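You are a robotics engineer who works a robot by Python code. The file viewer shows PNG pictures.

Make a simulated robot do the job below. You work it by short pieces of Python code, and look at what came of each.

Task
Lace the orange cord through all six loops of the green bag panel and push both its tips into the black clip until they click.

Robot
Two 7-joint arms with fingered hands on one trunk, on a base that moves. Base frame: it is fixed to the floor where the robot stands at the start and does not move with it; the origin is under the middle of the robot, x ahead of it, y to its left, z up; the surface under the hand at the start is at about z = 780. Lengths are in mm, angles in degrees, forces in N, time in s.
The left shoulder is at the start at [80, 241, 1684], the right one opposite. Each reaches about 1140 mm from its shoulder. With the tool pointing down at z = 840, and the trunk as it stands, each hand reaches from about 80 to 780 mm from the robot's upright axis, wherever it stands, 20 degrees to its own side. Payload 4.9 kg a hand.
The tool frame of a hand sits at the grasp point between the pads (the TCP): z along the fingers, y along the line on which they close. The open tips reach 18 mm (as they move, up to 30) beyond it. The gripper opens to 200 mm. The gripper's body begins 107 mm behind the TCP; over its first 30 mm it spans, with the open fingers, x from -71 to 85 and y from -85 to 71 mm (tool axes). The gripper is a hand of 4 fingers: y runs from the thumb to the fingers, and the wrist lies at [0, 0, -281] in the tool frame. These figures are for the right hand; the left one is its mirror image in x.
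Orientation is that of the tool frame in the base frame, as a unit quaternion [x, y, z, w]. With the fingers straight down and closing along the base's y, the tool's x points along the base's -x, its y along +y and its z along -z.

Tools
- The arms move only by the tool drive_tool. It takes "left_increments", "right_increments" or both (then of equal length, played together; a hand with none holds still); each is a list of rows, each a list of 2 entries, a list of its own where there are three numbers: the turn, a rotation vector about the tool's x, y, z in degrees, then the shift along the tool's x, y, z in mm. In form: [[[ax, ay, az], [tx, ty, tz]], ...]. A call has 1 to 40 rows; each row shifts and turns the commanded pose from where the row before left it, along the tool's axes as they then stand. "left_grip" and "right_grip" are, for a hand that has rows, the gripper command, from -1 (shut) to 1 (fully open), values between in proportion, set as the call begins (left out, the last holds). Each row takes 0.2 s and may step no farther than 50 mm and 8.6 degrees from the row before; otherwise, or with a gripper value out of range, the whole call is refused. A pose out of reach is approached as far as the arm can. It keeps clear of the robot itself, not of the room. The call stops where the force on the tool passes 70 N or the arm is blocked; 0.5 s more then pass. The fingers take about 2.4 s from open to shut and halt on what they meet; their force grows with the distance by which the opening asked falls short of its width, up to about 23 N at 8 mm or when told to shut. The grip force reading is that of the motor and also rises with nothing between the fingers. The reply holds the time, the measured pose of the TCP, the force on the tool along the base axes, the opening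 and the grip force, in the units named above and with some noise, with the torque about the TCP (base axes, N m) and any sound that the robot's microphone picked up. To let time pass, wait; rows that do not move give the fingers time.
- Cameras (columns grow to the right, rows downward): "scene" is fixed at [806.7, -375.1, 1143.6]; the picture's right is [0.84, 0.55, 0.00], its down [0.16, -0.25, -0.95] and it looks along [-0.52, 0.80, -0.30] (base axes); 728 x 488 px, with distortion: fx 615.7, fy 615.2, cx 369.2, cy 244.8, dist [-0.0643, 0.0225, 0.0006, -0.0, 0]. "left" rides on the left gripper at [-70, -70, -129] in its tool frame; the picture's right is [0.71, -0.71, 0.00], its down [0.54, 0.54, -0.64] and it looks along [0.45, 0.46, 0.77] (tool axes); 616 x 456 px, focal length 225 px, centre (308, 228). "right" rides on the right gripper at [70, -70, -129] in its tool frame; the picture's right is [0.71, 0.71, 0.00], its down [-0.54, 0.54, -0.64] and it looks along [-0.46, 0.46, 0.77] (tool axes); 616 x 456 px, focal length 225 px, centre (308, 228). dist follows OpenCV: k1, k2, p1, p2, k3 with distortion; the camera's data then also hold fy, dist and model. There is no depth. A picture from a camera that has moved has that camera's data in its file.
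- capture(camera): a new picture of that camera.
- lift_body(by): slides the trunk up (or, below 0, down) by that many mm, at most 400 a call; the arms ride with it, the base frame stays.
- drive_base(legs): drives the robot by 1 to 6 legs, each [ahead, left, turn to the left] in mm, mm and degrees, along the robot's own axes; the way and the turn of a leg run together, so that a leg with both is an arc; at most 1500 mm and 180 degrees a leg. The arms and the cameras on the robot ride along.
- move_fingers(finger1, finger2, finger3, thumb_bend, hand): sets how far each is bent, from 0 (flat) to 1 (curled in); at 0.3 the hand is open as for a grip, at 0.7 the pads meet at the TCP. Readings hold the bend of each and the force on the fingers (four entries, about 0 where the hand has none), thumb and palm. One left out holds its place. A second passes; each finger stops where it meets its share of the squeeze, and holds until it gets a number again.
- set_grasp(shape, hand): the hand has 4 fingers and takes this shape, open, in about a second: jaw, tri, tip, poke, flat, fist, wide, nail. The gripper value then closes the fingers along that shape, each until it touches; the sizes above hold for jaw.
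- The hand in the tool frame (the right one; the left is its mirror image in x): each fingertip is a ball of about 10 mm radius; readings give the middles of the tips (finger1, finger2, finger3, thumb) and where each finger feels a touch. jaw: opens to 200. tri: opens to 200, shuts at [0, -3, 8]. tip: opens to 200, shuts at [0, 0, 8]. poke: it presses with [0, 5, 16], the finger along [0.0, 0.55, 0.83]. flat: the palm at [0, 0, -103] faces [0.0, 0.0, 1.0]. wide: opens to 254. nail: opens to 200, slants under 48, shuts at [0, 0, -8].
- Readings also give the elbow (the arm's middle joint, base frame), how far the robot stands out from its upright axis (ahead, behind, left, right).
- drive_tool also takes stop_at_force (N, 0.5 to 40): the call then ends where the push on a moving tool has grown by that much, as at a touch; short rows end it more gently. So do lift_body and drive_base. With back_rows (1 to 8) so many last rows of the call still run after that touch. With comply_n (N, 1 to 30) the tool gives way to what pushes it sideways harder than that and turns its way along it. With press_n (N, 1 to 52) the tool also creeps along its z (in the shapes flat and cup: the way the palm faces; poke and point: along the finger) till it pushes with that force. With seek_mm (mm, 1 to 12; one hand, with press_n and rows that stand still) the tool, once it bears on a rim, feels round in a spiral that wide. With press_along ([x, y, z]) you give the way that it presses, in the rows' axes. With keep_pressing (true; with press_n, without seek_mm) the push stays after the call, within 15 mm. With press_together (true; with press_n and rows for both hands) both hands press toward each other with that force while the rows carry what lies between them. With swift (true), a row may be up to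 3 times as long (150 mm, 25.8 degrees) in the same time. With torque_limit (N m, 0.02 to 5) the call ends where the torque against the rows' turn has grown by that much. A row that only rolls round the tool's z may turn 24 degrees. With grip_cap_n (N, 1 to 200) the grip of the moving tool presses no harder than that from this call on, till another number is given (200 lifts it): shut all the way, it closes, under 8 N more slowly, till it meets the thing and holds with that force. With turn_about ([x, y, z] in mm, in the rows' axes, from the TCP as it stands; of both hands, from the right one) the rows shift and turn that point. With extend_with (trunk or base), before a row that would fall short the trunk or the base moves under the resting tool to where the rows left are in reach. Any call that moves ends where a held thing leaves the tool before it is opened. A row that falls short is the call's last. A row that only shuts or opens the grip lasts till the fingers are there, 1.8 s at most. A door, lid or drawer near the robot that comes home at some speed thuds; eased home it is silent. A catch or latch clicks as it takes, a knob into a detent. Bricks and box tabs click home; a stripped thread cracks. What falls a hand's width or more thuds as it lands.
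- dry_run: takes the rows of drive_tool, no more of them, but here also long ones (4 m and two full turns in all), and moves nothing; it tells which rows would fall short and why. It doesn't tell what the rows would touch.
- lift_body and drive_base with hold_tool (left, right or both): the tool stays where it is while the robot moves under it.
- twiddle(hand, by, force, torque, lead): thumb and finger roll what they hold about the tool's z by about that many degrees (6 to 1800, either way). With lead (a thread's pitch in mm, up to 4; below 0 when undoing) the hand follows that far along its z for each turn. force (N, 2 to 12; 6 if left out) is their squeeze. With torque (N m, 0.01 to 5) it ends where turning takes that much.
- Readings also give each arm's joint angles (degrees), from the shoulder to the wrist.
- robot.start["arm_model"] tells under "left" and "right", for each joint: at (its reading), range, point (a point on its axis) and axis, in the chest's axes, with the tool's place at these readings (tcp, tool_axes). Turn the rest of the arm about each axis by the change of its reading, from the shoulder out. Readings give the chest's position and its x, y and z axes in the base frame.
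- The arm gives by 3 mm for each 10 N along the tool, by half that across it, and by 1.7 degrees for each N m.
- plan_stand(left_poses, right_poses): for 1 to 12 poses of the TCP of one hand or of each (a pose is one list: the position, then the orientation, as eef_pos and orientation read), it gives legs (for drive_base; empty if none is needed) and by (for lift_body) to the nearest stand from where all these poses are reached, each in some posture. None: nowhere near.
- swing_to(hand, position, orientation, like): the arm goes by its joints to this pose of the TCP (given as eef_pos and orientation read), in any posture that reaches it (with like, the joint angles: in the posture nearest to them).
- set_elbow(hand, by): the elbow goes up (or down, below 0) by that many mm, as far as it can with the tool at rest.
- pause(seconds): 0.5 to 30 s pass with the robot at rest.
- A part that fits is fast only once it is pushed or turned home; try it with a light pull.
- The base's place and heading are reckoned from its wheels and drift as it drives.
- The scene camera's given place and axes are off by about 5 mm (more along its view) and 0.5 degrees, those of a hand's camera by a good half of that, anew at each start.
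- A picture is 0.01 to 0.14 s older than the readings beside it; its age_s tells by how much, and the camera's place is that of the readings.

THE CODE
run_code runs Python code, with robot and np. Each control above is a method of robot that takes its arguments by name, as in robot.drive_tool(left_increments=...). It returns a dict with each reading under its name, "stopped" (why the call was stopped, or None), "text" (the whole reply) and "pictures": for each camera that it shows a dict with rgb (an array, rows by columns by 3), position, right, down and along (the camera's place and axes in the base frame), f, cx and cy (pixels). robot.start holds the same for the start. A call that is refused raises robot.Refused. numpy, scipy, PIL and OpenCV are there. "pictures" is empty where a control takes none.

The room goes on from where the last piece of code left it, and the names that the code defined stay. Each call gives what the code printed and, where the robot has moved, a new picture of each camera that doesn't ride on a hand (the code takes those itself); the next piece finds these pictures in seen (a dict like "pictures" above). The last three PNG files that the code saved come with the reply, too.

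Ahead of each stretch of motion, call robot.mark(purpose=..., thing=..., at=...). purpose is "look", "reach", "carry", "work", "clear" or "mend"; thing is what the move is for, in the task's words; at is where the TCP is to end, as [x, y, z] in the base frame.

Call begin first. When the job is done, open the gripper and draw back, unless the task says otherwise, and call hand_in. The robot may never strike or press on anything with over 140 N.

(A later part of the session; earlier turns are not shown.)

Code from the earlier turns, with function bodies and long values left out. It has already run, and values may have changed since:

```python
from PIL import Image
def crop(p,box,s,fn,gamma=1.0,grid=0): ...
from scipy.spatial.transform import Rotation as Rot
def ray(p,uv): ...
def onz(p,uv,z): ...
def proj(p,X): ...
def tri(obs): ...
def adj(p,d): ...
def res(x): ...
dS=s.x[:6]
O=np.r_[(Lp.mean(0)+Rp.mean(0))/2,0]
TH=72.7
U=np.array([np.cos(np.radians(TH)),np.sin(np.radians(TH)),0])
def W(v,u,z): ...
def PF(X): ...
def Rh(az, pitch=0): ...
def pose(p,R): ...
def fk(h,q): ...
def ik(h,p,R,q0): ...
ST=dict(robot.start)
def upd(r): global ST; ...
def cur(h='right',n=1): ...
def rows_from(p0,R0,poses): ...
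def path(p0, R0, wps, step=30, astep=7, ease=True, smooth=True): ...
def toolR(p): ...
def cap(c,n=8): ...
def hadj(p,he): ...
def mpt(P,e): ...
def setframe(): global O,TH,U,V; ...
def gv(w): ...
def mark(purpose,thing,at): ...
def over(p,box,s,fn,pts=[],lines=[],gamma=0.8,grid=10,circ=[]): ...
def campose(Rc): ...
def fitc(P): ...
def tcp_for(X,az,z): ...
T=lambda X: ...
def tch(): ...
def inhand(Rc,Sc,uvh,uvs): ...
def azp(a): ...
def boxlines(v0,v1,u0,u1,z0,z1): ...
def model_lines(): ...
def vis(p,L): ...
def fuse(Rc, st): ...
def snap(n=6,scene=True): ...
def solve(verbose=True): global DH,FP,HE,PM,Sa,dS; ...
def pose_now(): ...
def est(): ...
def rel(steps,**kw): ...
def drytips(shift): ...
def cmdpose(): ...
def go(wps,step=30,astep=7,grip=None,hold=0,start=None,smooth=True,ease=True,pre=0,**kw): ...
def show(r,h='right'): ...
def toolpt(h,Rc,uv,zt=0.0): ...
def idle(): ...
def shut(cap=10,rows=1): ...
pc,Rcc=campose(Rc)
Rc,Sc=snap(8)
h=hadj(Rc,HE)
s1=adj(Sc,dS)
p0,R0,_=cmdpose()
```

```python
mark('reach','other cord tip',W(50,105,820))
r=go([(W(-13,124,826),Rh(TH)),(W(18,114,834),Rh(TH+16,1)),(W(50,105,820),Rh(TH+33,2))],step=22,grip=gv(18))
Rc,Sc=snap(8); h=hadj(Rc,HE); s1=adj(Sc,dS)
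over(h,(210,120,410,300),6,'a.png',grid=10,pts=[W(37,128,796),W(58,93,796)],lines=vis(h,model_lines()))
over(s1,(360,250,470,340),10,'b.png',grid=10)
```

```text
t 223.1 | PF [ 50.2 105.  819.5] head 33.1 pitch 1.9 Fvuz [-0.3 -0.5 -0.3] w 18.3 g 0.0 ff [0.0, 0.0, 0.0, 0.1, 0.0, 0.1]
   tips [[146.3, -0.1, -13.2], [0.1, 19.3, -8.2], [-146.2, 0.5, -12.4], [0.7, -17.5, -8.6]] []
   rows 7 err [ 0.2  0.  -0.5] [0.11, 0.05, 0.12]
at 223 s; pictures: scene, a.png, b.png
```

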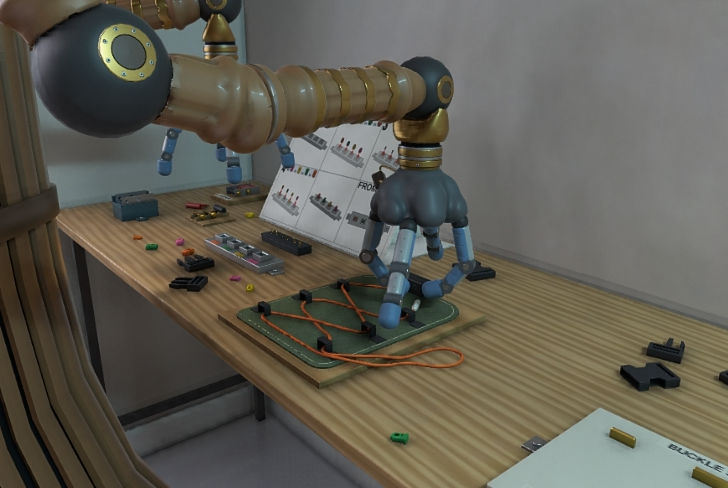

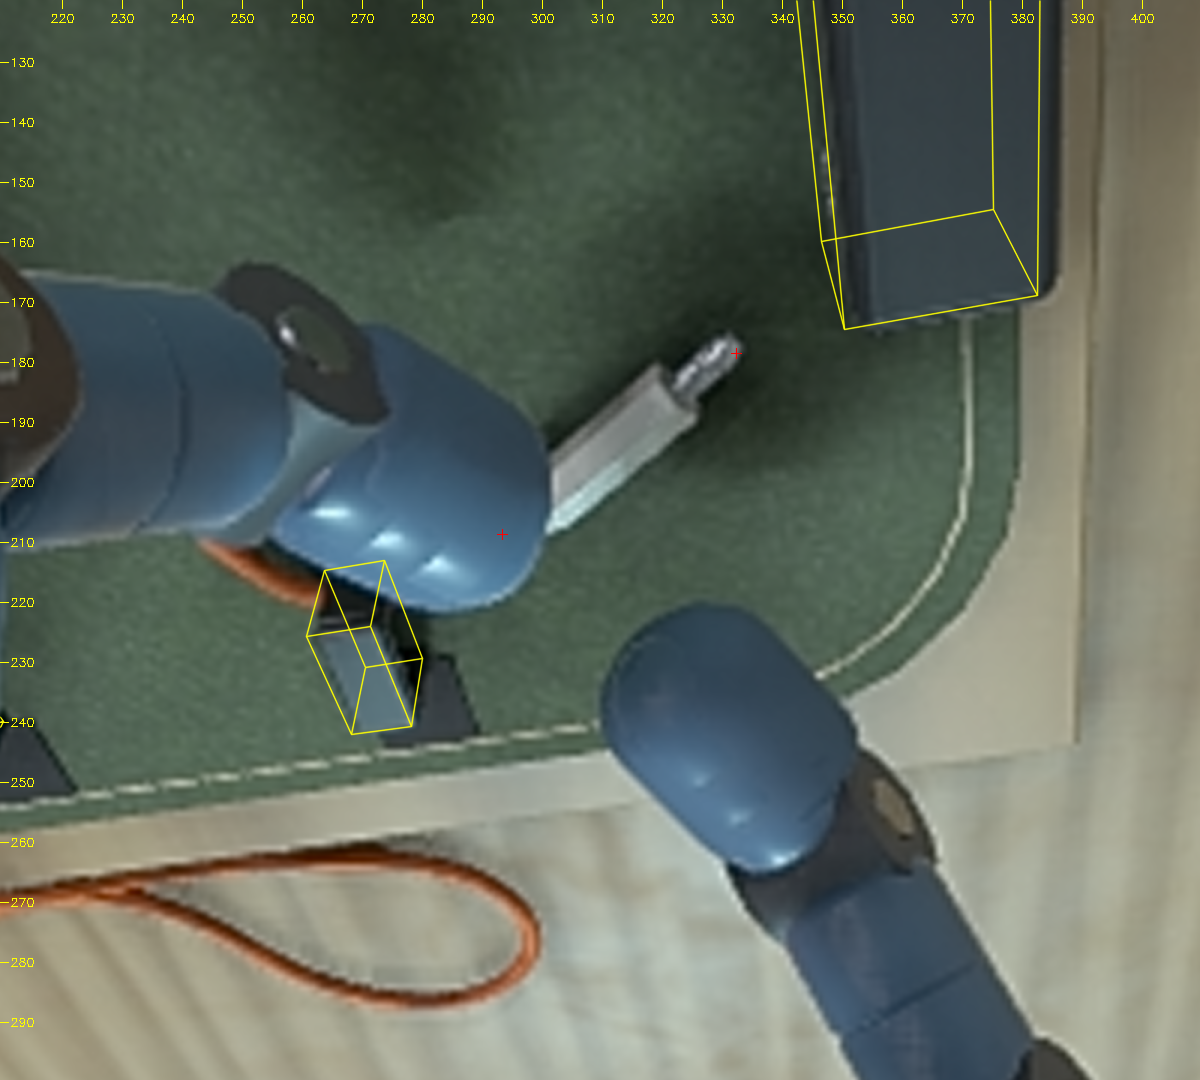

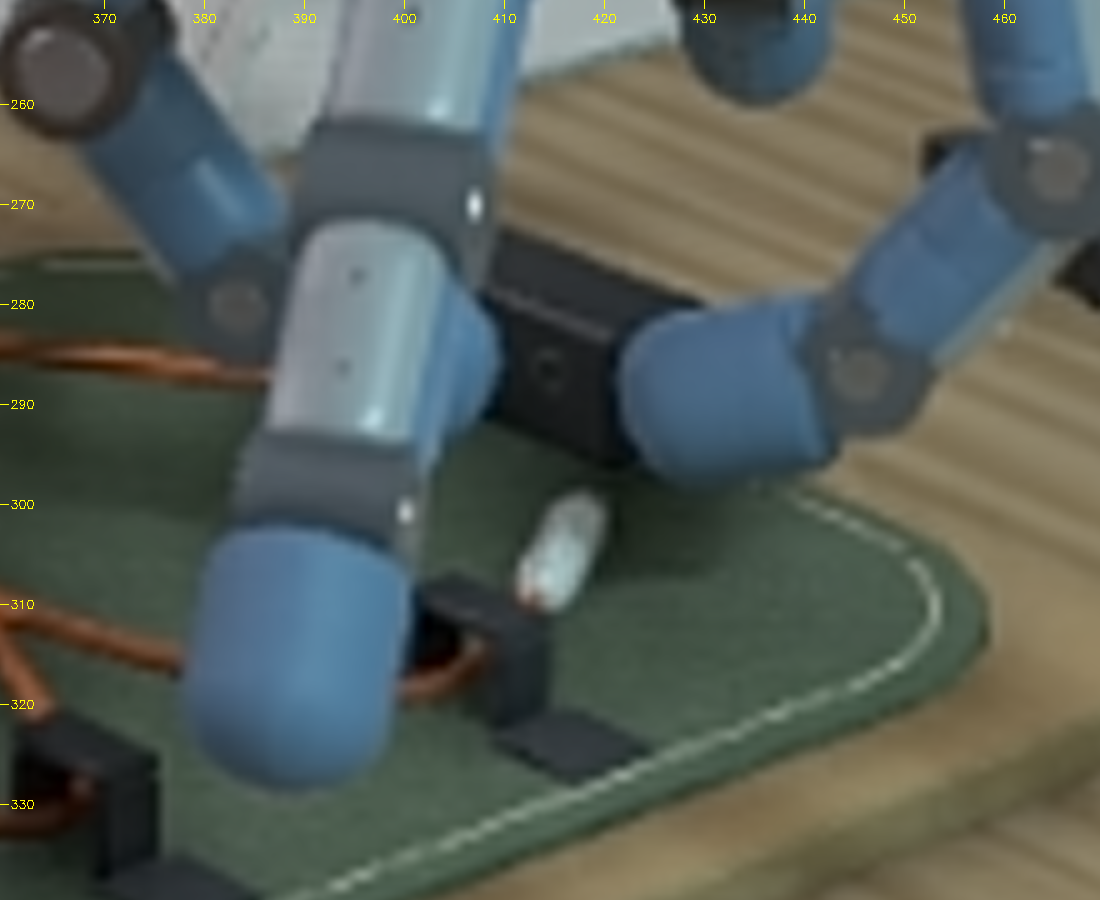

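```python
print(PM)
for z in (795.6,796.5):
    pts=[PF(onz(h,uv,z)) for uv in [(332.4,176.2),(322.8,185.0),(301.7,201.6)]]
    print(z,pts, 'head',np.degrees(np.arctan2(-(pts[0][0]-pts[2][0]),pts[0][1]-pts[2][1])),np.degrees(np.arctan2(-(pts[1][0]-pts[2][0]),pts[1][1]-pts[2][1])))
over(h,(270,30,410,230),6,'a.png',grid=10,gamma=0.6)
over(s1,(400,268,432,300),30,'b.png',grid=5,gamma=0.5,pts=[W(13.8,141,805.5)])
def onu(p,uv,u):
    o,d=ray(p,uv); t=(u-(o-O)@U)/(d@U); return o+d*t
print(PF(onu(s1,(414.3,286.3),141)))
HOV=(Rc,Sc)
```

```text
{'ox': np.float64(343.97604698618386), 'oy': np.float64(254.0883866113587), 'th': np.float64(72.66043743786429), 'zb': np.float64(787.2877982367095), 'zp': np.float64(791.8667268863413), 'lv': np.float64(71.65308865461152), 'lu': np.float64(69.67116728570713), 'a': np.float64(9.570382462952654), 'b': np.float64(4.539352331745475), 'zt': np.float64(806.5567685758914), 'cu0': np.float64(139.9006976213308), 'cu1': np.float64(159.95033623224387), 'cv': np.float64(26.52860822840271), 'cz': np.float64(813.8807134487575), 'hv': np.float64(13.796051102342092), 'hz': np.float64(805.0321351329268), 'bv': np.float64(123.91464575021729), 'bu0': np.float64(-115.79613736841368), 'bu1': np.float64(172.229727821802), 'bt': np.float64(6.452652382678941)}
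795.6 [array([ 35.4, 128.4, 795.6]), array([ 41.3, 120.3, 795.6]), array([ 52.9, 101.2, 795.6])] head 32.809870315667375 31.409554721416534
796.5 [array([ 34.9, 128.4, 796.5]), array([ 40.8, 120.3, 796.5]), array([ 52.3, 101.4, 796.5])] head 32.80987031566743 31.409554721416495
[ 11.3 141.  804.5]
at 223 s; pictures: a.png, b.png
```

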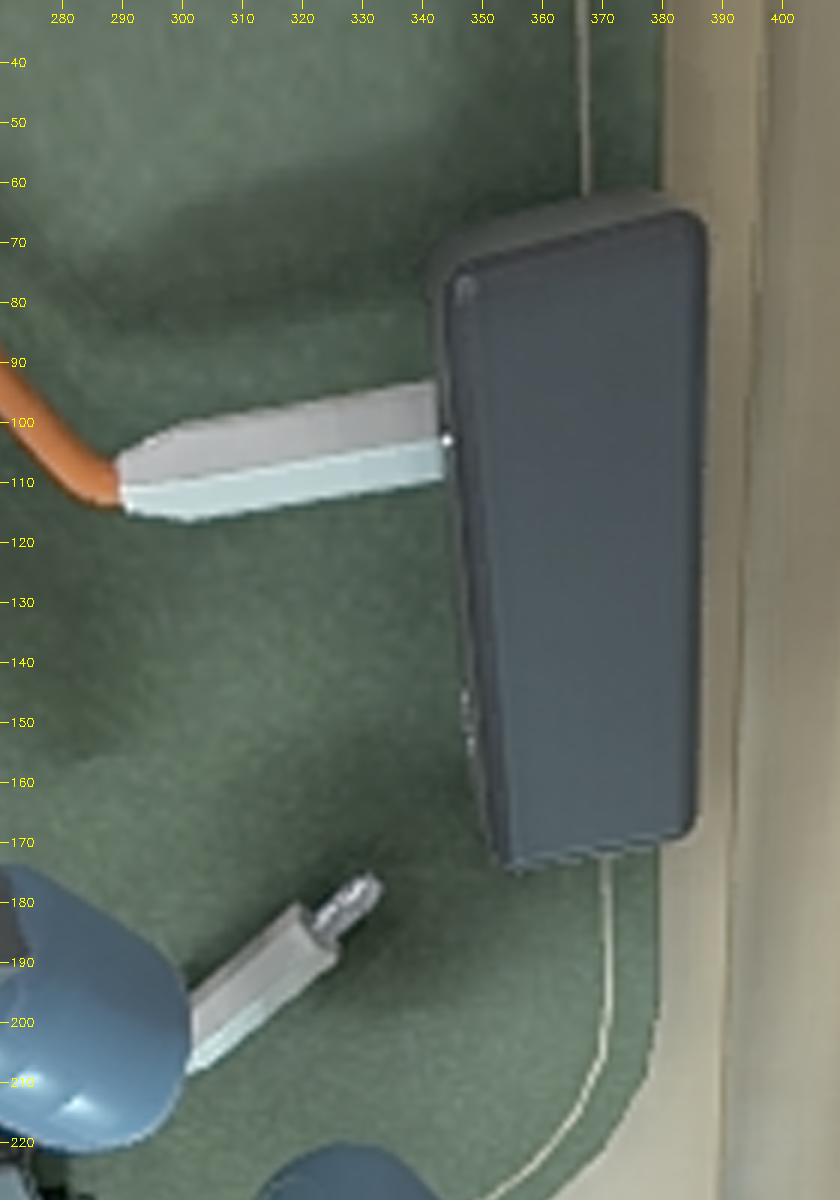

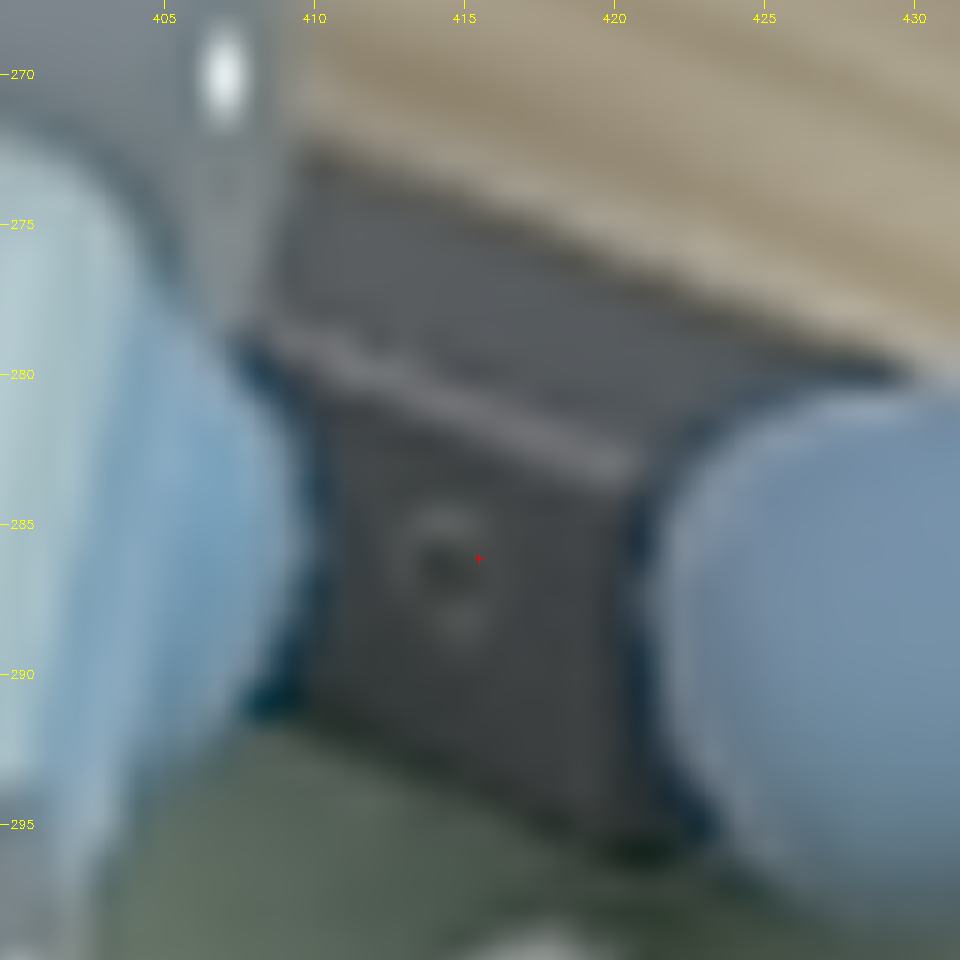

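```python
for z in (804,805,806):
    print(z,[PF(onz(h,uv,z)) for uv in [(343,101.3),(301,108.3),(289.5,109.5),(347.7,150.5)]])
print([PF(onz(h,uv,814)) for uv in [(344,74),(388,64),(386.5,169),(352,175)]])
crop(h,(330,130,370,180),20,'a.png',gamma=0.5,grid=5)
print(ST['text'])
```

```text
804 [array([-13.9, 140.5, 804. ]), array([-15.1, 116.7, 804. ]), array([-15.8, 110.1, 804. ]), array([ 14.8, 140.5, 804. ])]
805 [array([-14.1, 140.4, 805. ]), array([-15.3, 116.8, 805. ]), array([-16.1, 110.2, 805. ]), array([ 14.3, 140.4, 805. ])]
806 [array([-14.3, 140.3, 806. ]), array([-15.6, 116.8, 806. ]), array([-16.3, 110.3, 806. ]), array([ 13.9, 140.3, 806. ])]
[array([-27.8, 141.4, 814. ]), array([-27.5, 162.1, 814. ]), array([ 27.2, 162.4, 814. ]), array([ 27.1, 140.9, 814. ])]
time_s: 223.1
left_eef_pos: [-18.4, 424.4, 949.2]
left_orientation: [-0.427, 0.904, 0.001, 0.0]
left_force: [0.6, 0.0, 0.0]
left_wrist_torque: [0.03, 0.03, 0.01]
left_width: 199.9
left_grip_force: 0.1
left_shape: jaw
left_bend: [0.3, 0.3, 0.3, 0.3]
left_finger forces: [0.0, 0.0, 0.0, 0.0, 0.0, 0.0]
left_fingertips: [[-109.4, 0.2, 7.5], [0.0, 110.0, 8.4], [110.6, -0.3, 7.9], [-0.3, -110.3, 7.5]]
left_joint angles: [1.1, -47.6, 27.0, 143.8, 19.7, -98.8, 97.9]
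left_elbow: [-315.1, 130.0, 1206.0]
right_eef_pos: [423.2, 339.4, 819.5]
right_orientation: [0.603, 0.797, -0.01, 0.013]
right_force: [-0.4, -0.4, -0.3]
right_wrist_torque: [0.0, -0.02, 0.04]
right_width: 18.3
right_grip_force: 0.0
right_shape: nail
right_bend: [0.0, 0.72, 0.0, 0.61]
right_finger forces: [0.0, 0.0, 0.0, 0.1, 0.0, 0.1]
right_fingertips: [[146.3, -0.1, -13.2], [0.1, 19.3, -8.2], [-146.2, 0.5, -12.4], [0.7, -17.5, -8.6]]
right_joint angles: [-2.8, 22.9, -53.1, 77.0, 17.3, -92.8, 64.0]
right_elbow: [333.6, -55.2, 1130.7]
right joints allow a turn about the tool's z of: [120.0, -270.0]
trunk travel left (down, up): [-552.0, 288.0]
robot x, y, heading: [-0.6, -2.2, 26.0]
stands out: [616.0, 310.0, 503.0, 321.0]
chest position: [2.1, 1.4, 1534.4]
chest axes: [[0.9001, 0.4356, -0.0015], [-0.4356, 0.9001, -0.0011], [0.0009, 0.0017, 1.0]]
at 223 s; pictures: a.png
```

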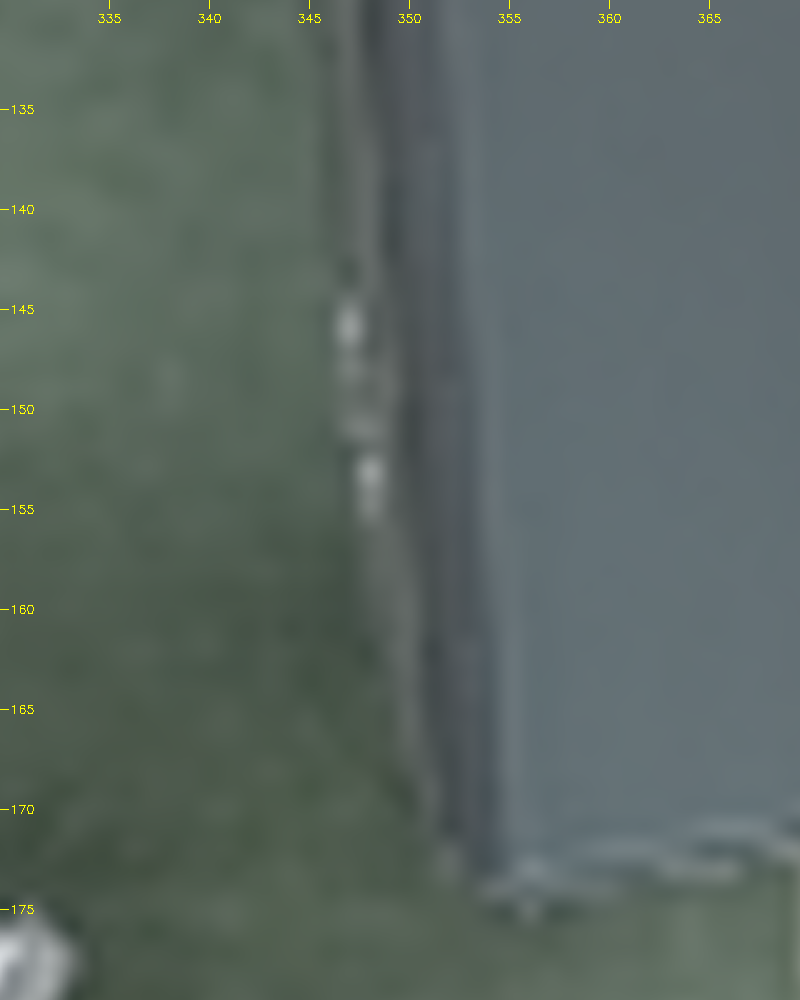

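```python
hd=32.0; a=np.radians(hd)
gA=W(35.3+27*np.sin(a),128.4-27*np.cos(a),795.2)
mark('reach','other cord tip',gA)
r=go([(gA+[0,0,9],Rh(TH+hd,1.5)),(gA,Rh(TH+hd,1.5))],step=8,grip=gv(16),hold=1)
Rc,Sc=snap(6); h=hadj(Rc,HE); s1=adj(Sc,dS)
over(h,(250,160,380,290),8,'a.png',grid=10)
over(s1,(360,250,470,340),10,'b.png',grid=10)
print(toolpt(h,Rc,(340,205),-0.5))
```

```text
t 224.5 | PF [ 48.7 105.4 795.4] head 32.1 pitch 1.3 Fvuz [0.1 0.  1.1] w 15.9 g 0.0 ff [0.1, 0.4, 0.0, 0.0, 0.0, 0.0]
   tips [[145.3, 0.4, -12.9], [0.3, 17.8, -8.6], [-146.2, 0.5, -12.4], [0.7, -17.5, -8.6]] ['right_touch: [-, [0.6, 18.2, 1.9], -, -]']
   rows 6 err [-0.9 -0.1  0.2] [0.14, 0.38, 0.13]
[24.7  9.3 -0.5]
at 224 s; pictures: scene, a.png, b.png
```

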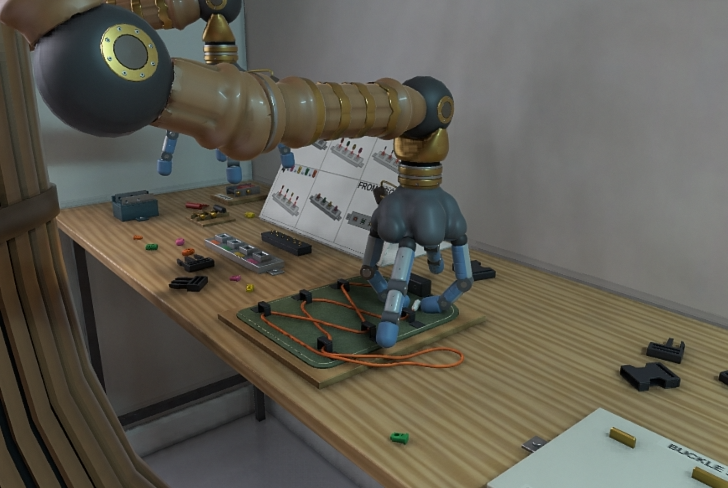

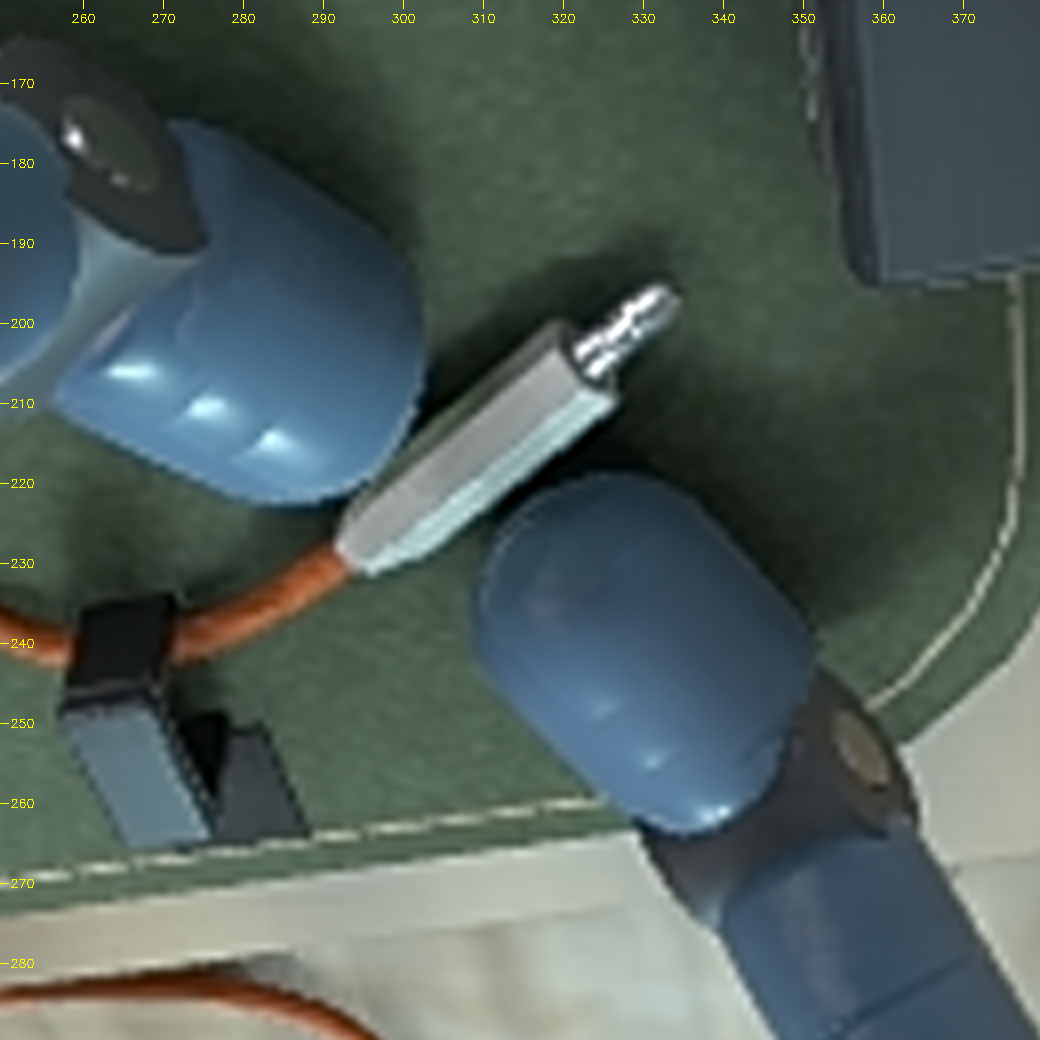

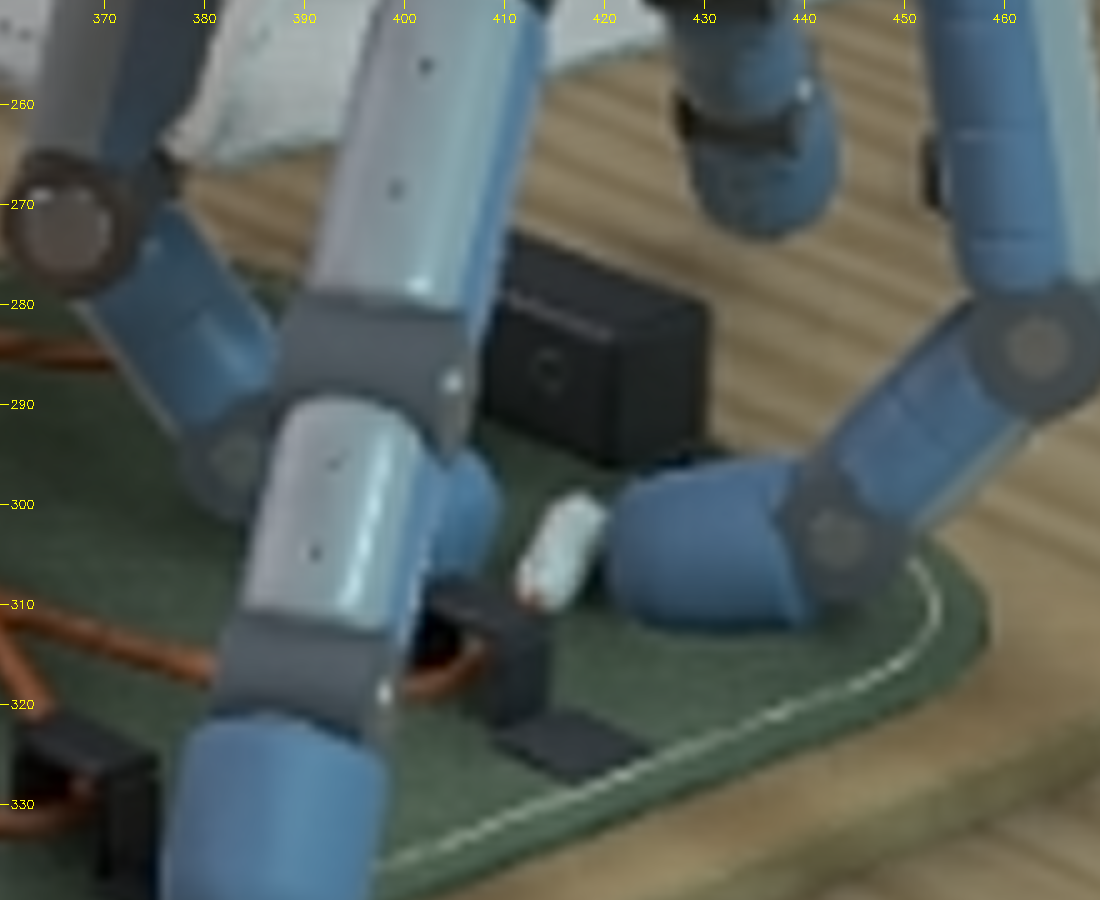

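```python
print(toolpt(h,Rc,(333.2,196.6),-0.8),toolpt(h,Rc,(293.8,229),-0.3))
mark('carry','other cord tip',W(49,105.5,803))
z0=[[[0,0,0],[0,0,0]]]
r=upd(robot.drive_tool(right_increments=z0*2,right_grip=-1,grip_cap_n=20))
r1=upd(robot.drive_tool(right_increments=[[[0,0,0],[0,0,-d]] for d in (1.5,3,3.5)]))
r2=upd(robot.move_fingers(finger1=0,finger3=0,hand='right'))
show(r);print(r['right_fingertips']);show(r1);print(r1['right_fingertips']);show(r2);tch()
Rc,Sc=snap(6); h=hadj(Rc,HE); s1=adj(Sc,dS)
over(h,(250,160,380,290),8,'a.png',grid=10)
over(s1,(360,250,470,340),10,'b.png',grid=10)
```

```text
[25.9  0.8 -0.8] [-13.3   1.5  -0.3]
t 226.0 | PF [ 48.7 105.3 795.6] head 32.1 pitch 1.3 Fvuz [-0.2 -0.1  1.1] w 1.2 g 10.4 ff [0.0, 6.6, 0.1, 0.0, 7.1, 0.0]
[[134.0, -0.2, -4.5], [-0.8, 10.0, -8.2], [-138.4, 0.1, -7.4], [-0.4, -10.2, -7.8]]
t 227.1 | PF [ 48.5 106.5 803.5] head 32.1 pitch 1.3 Fvuz [-0.4 -0.   0.3] w 0.2 g 18.8 ff [0.0, 13.5, 0.0, 0.0, 13.4, 0.0]
[[123.7, -0.4, 2.7], [-0.3, 9.1, -7.6], [-122.0, -0.1, 3.3], [0.4, -8.9, -8.3]]
t 228.3 | PF [ 48.7 106.2 803.8] head 32.1 pitch 1.4 Fvuz [ 0.1 -0.   0.1] w 120.5 g 16.7 ff [0.1, 16.6, 0.1, 0.0, 17.0, 0.0]
   tips [[135.1, 0.0, -6.0], [-0.3, 9.1, -7.6], [-133.4, 0.1, -5.0], [0.8, -7.9, -8.3]] ['right_touch: [-, [-0.5, 2.5, -2.6], -, [0.2, -3.3, -1.4]]']
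at 228 s; pictures: scene, a.png, b.png
```

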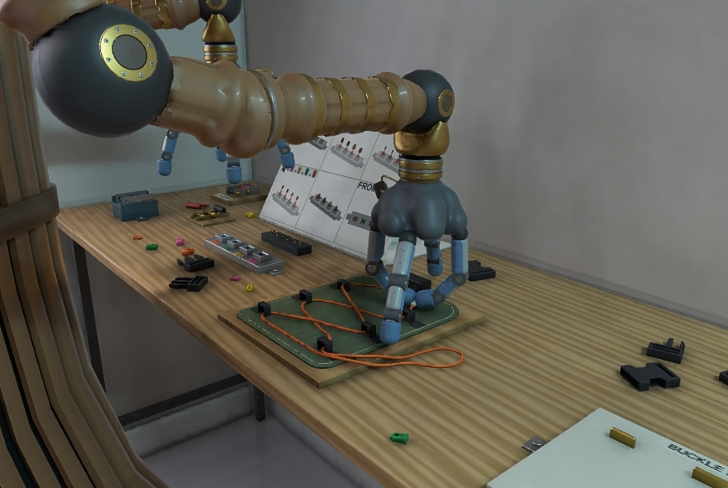

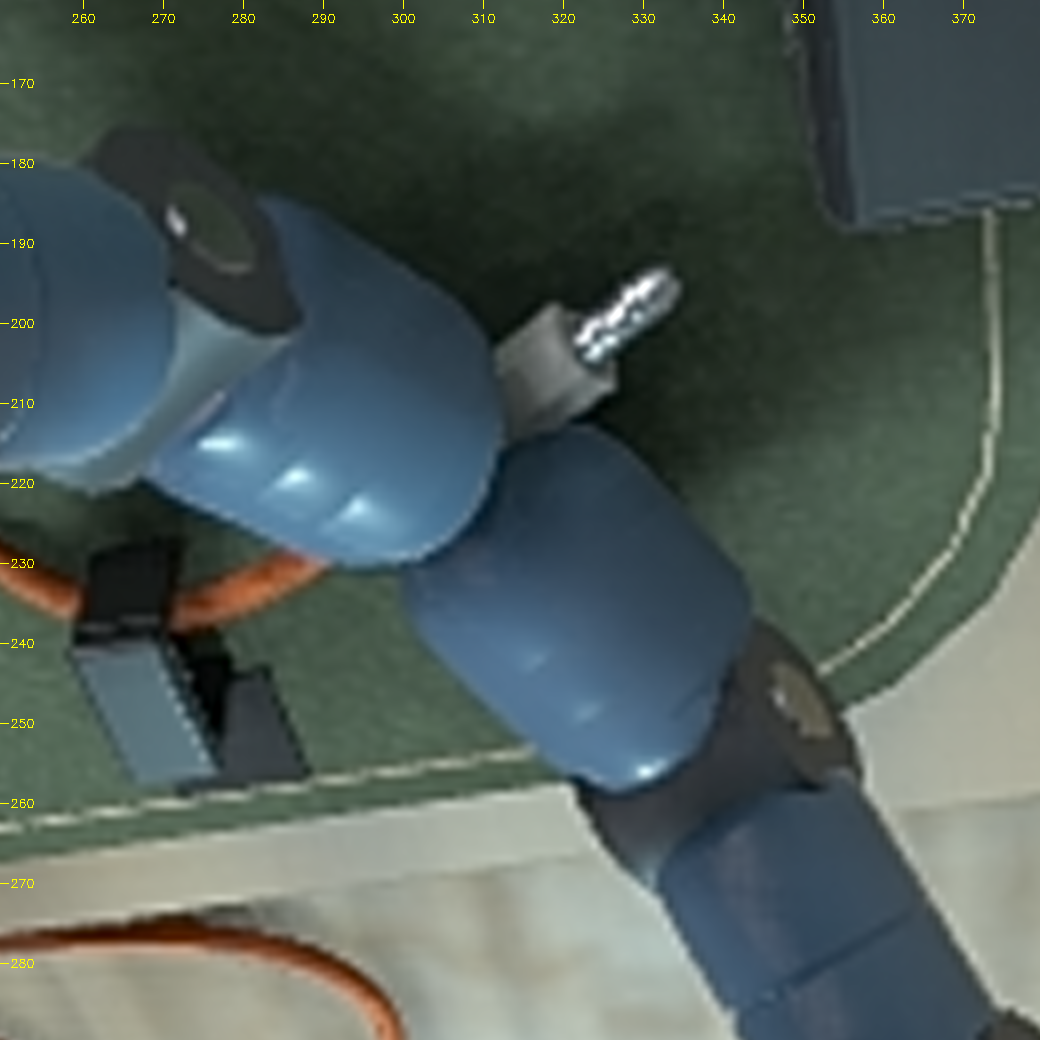

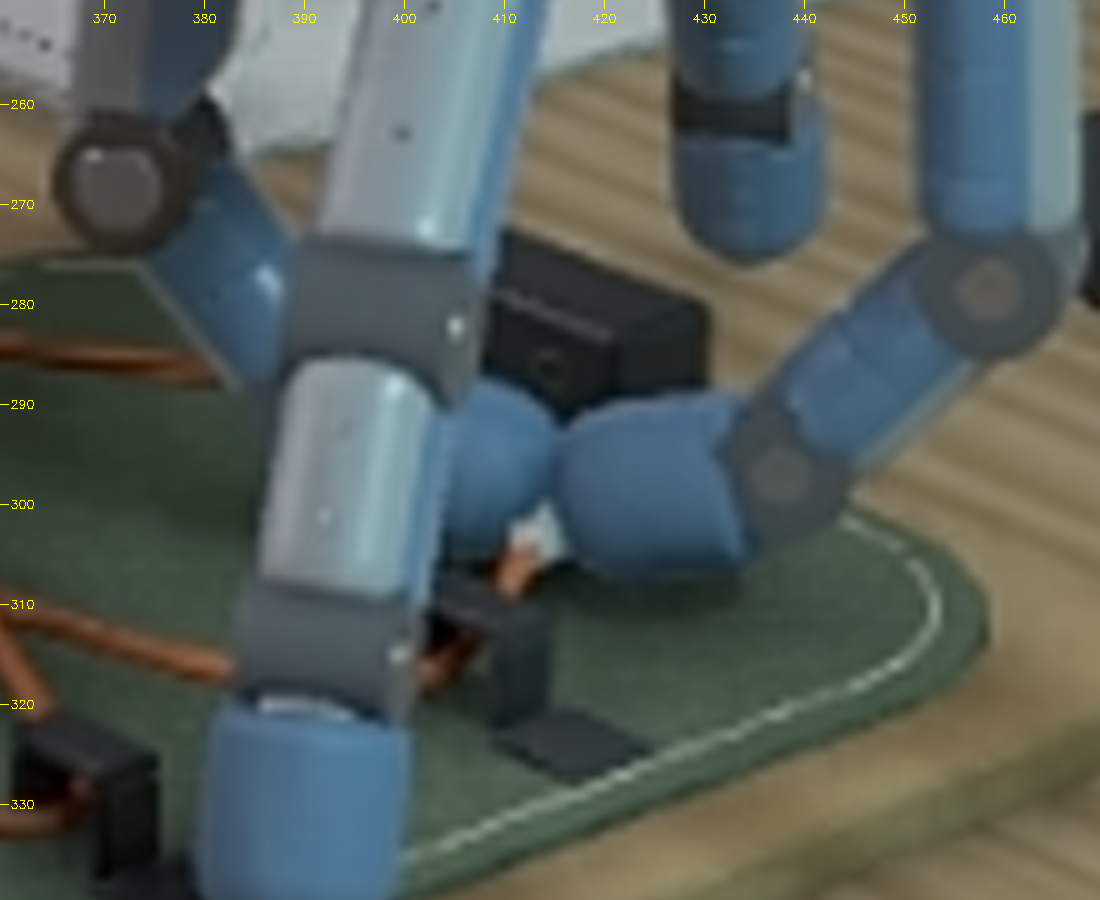

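```python
pc,Rcc=campose(Rc)
def toolx(p,uv,x,pc=pc,Rcc=Rcc):
    o,d=ray(p,uv); o=Rcc.inv().apply(o-pc); d=Rcc.inv().apply(d); return o+d*(x-o[0])/d[0]
for x in (10,12,14):
    print(x,'f2 knuckle hand',toolx(h,(349.5,250.5),x),'scene',toolx(s1,(437.6,297.3),-x),'| thumb knuckle hand',toolx(h,(276,188.5),x),'| f2 mid',toolx(s1,(458.5,278.3),-x),'th mid',toolx(s1,(371.3,268),-x))
print('sil',[toolx(s1,uv,0) for uv in [(422,289.8),(433,288.7),(422,307.3),(433,307),(415,297.5),(440,304.5),(447,296)]])
print('point',toolpt(h,Rc,(333.3,194.8),-1),toolpt(h,Rc,(333.3,194.8),0),'shoulder',toolpt(h,Rc,(322.7,203.3),-0.5))
print('buckle',[PF(onz(s1,uv,788)) for uv in [(454,266),(495,272),(478,278),(470,262)]])
print('panel z by touch',795.4-1.9)
GA=(Rc,Sc)
```

```text
10 f2 knuckle hand [ 10.   34.6 -16. ] scene [-10.   33.9 -12.5] | thumb knuckle hand [ 10.  -33.4 -12.7] | f2 mid [-10.   61.6 -43.7] th mid [-10.  -63.  -44.7]
12 f2 knuckle hand [ 12.   31.1 -19.8] scene [-12.   34.3 -13.3] | thumb knuckle hand [ 12.  -34.6 -16.6] | f2 mid [-12.   61.9 -44.4] th mid [-12.  -62.3 -45.4]
14 f2 knuckle hand [ 14.   27.7 -23.6] scene [-14.   34.7 -14.1] | thumb knuckle hand [ 14.  -35.7 -20.5] | f2 mid [-14.   62.2 -45.1] th mid [-14.  -61.7 -46.1]
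sil [array([  0. ,   9.3, -17.1]), array([  0. ,  25. , -20.6]), array([ 0. , 10.2,  9.4]), array([ 0. , 26. ,  6.8]), array([ 0. , -0.5, -4.2]), array([ 0. , 35.9,  1.8]), array([  0. ,  45.2, -12.2])]
point [26.9 -0.3 -1. ] [26.5  0.2  0. ] shoulder [17.3 -0.1 -0.5]
buckle [array([-42.5, 288.1, 788. ]), array([ 22.6, 318.3, 788. ]), array([ 22.6, 274.8, 788. ]), array([-38.4, 324.9, 788. ])]
panel z by touch 793.5
at 228 s; pictures: none, as the robot has not moved
```

```python
over(s1,(300,180,520,330),5,'b.png',grid=20,pts=[W(-90,232,780),W(-90,232,825),W(14,250,780),W(14,270,780)])
def Rr(hd,pitch=0,roll=0):
    # roll>0: thumb side (tool -y) up
    return Rh(TH+hd,pitch)*Rot.from_rotvec([np.radians(roll),0,0])
print(PF(O+Rr(0,0,15).apply([0,-30,0])),PF(O+Rr(0,0,15).apply([0,0,-100])))
p0,R0,_=cmdpose(); print(PF(p0))
wps=[(W(42,110,818),Rr(36,1)),(W(16,116,826),Rr(42,0,2)),(W(-4,121,827),Rr(40,0,5)),(W(2,113,827),Rr(20,0,10)),(W(14,107,820),Rr(0,1,15)),(W(14,108,806),Rr(0,1,15))]
rows=rows_from(p0,R0,path(p0,R0,wps,15,6)); print(len(rows)); print(robot.dry_run(right_increments=rows)['text'])
```

```text
[-29.    0.    7.8] [25.9 -0.  96.6]
[ 49.2 106.  803.6]
14
every row is in reach
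right fingertips at the last pose, as now bent (base frame): [[431.0, 481.0, 809.0], [400.0, 350.0, 811.0], [351.0, 226.0, 813.0], [384.0, 355.0, 816.0]]
at 228 s; pictures: scene, b.png
```

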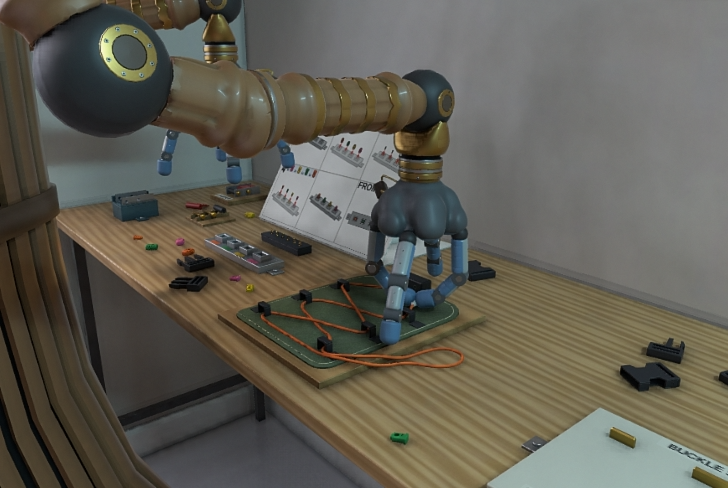

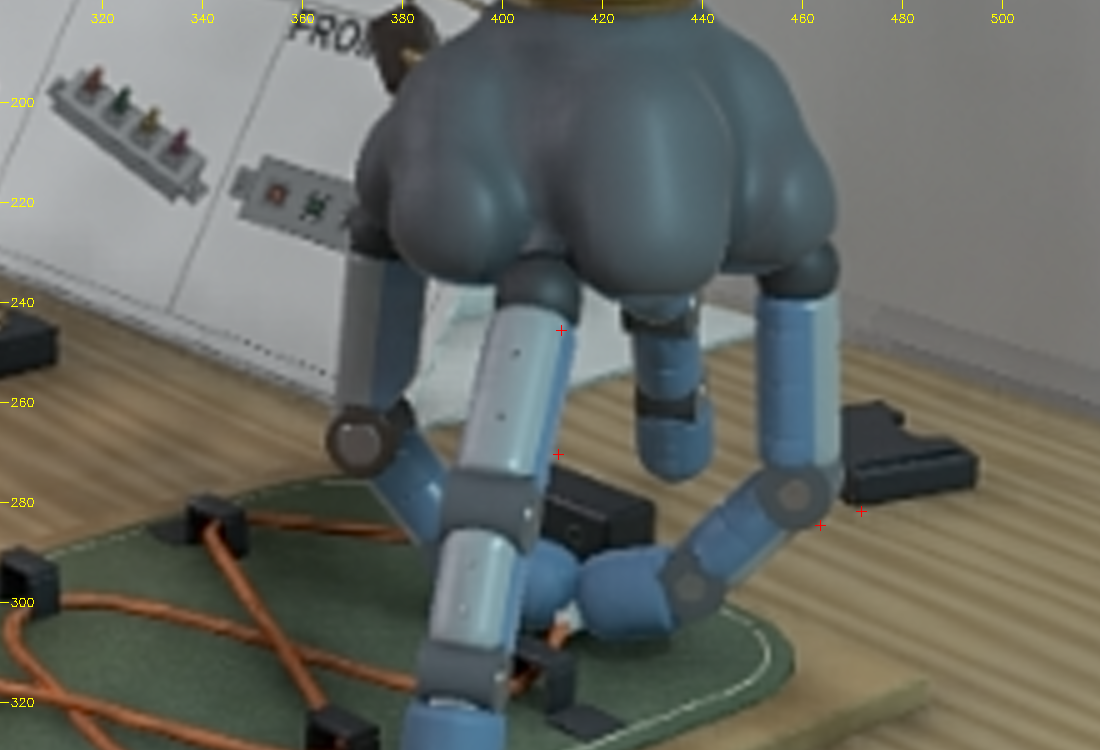

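```python
cn=onz(s1,(383,266),781); print('leaflet corner',PF(cn),cn)
wps=[(W(42,110,818),Rr(33,1)),(W(18,115,826),Rr(33,0,2)),(W(-2,120,827),Rr(27,0,6)),(W(4,113,827),Rr(13,0,11)),(W(14,107,819),Rr(0,1,15)),(W(14,108,808),Rr(0,1,15))]
mind=min(np.linalg.norm((p+R.apply([140,0,-8])-cn)[:2]) for p,R in path(p0,R0,wps,15,6)); print('min dist idle tip to corner',mind)
if mind>35:
    mark('carry','other cord tip',wps[-1][0])
    idle()
    r=go(wps,step=14,astep=6,hold=1)
    Rc,Sc=snap(8); h=hadj(Rc,HE); s1=adj(Sc,dS)
    over(h,(250,130,400,290),7,'a.png',grid=10,gamma=0.7)
    over(s1,(360,250,470,340),10,'b.png',grid=10,gamma=0.7)
```

```text
leaflet corner [-136.6  208.   781. ] [275.6 493.3 781. ]
min dist idle tip to corner 79.82886993981693
t 229.2 | PF [ 48.7 106.2 803.8] head 32.0 pitch 1.3 Fvuz [-0.  -0.2 -0.1] w 125.0 g 16.5 ff [0.0, 16.6, 0.0, 0.0, 17.0, 0.0]
   tips [[140.0, 0.0, -9.9], [-0.3, 9.1, -7.6], [-140.4, 0.1, -9.8], [0.8, -7.9, -8.3]] ['right_touch: [-, [0.6, 3.1, -2.5], -, [-0.2, -2.7, -2.5]]']
t 232.0 | PF [ 14.2 109.7 808.3] head 0.1 pitch 1.3 Fvuz [-0.2 -0.5  0.1] w 125.0 g 18.2 ff [0.0, 18.1, 0.0, 0.0, 18.4, 0.1]
   tips [[140.0, 0.0, -9.9], [-0.3, 9.1, -7.6], [-140.4, 0.1, -9.8], [0.8, -7.9, -8.3]] ['right_touch: [-, [0.3, 2.9, -2.2], -, [0.2, -3.0, -1.6]]']
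   rows 13 err [0.2 1.7 0.3] [-0.29, 0.02, 0.12]
at 232 s; pictures: scene, a.png, b.png
```

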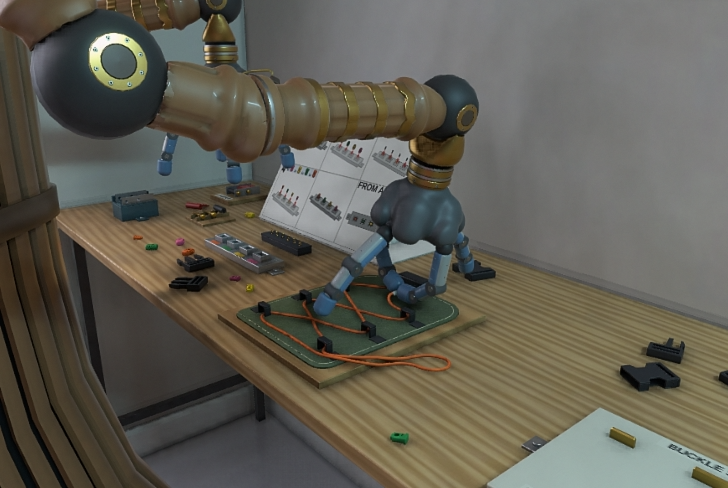

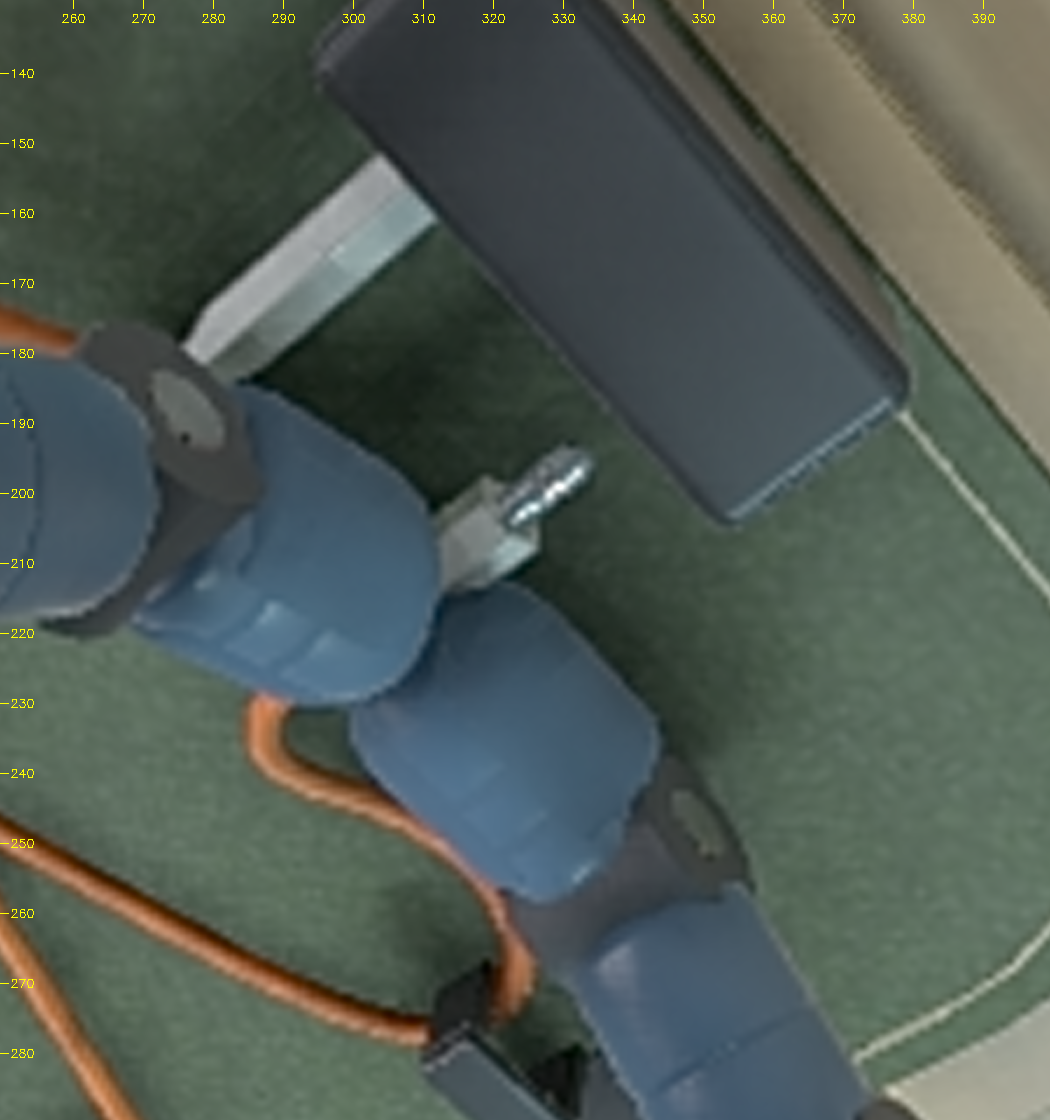

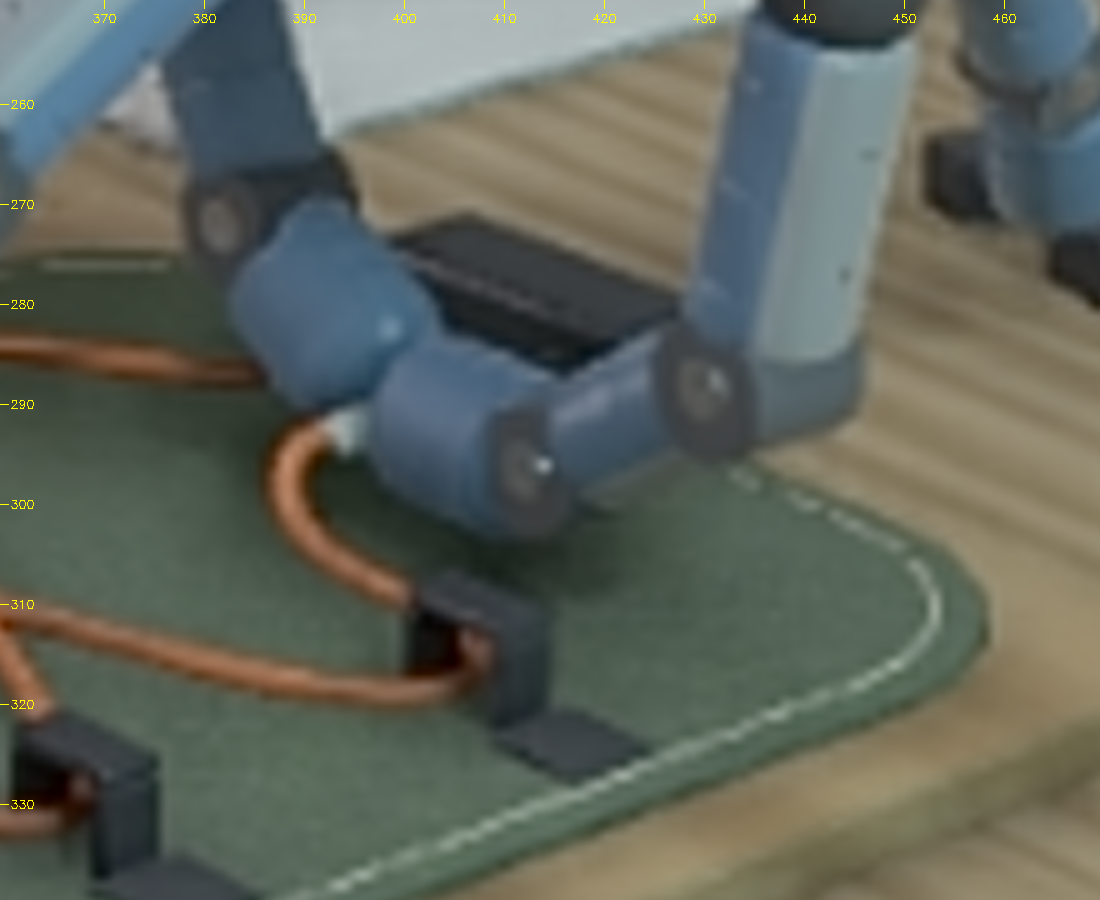

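```python
pc,Rcc=campose(Rc)
print('B axis',[PF(onz(h,uv,805)) for uv in [(307.8,156.5),(281,179)]])
print('clip top corners',[PF(onz(h,uv,814)) for uv in [(293.8,139.5),(353,205.5),(380,185.5)]])
for zt in (-1,0,1):
    q=toolpt(h,Rc,(333.2,194.9),zt); q2=toolpt(h,Rc,(321.8,204),zt); print(zt,q,PF(pc+Rcc.apply(q)),'| shoulder',q2,PF(pc+Rcc.apply(q2)))
rear=[pc+Rcc.apply([-14.3,0.4,zt]) for zt in (-2,0,2)]
over(s1,(380,280,410,305),30,'b.png',grid=5,gamma=0.7,pts=rear)
over(h,(305,180,345,220),22,'a.png',grid=5,gamma=0.7,pts=[pc+Rcc.apply([x,0.3,0]) for x in (16.5,26.5)])
p0,R0,_=cmdpose(); print('cmd',PF(p0),'meas',PF(pc))
```

```text
B axis [array([-14., 139., 805.]), array([-15.6, 114.8, 805. ])]
clip top corners [array([-26.5, 142.2, 814. ]), array([ 27. , 142.3, 814. ]), array([ 26.8, 162.5, 814. ])]
-1 [26.8 -0.3 -1. ] [ 14.9 135.5 808.2] | shoulder [16.7 -0.4 -1. ] [ 14.9 125.4 808.5]
0 [26.4  0.2  0. ] [ 15.2 135.1 807.1] | shoulder [16.3  0.1  0. ] [ 15.1 125.  807.4]
1 [26.1  0.7  1. ] [ 15.4 134.8 806. ] | shoulder [15.9  0.7  1. ] [ 15.4 124.5 806.3]
cmd [ 14.  108.1 808. ] meas [ 15.  108.7 807.8]
at 232 s; pictures: scene, b.png, a.png
```

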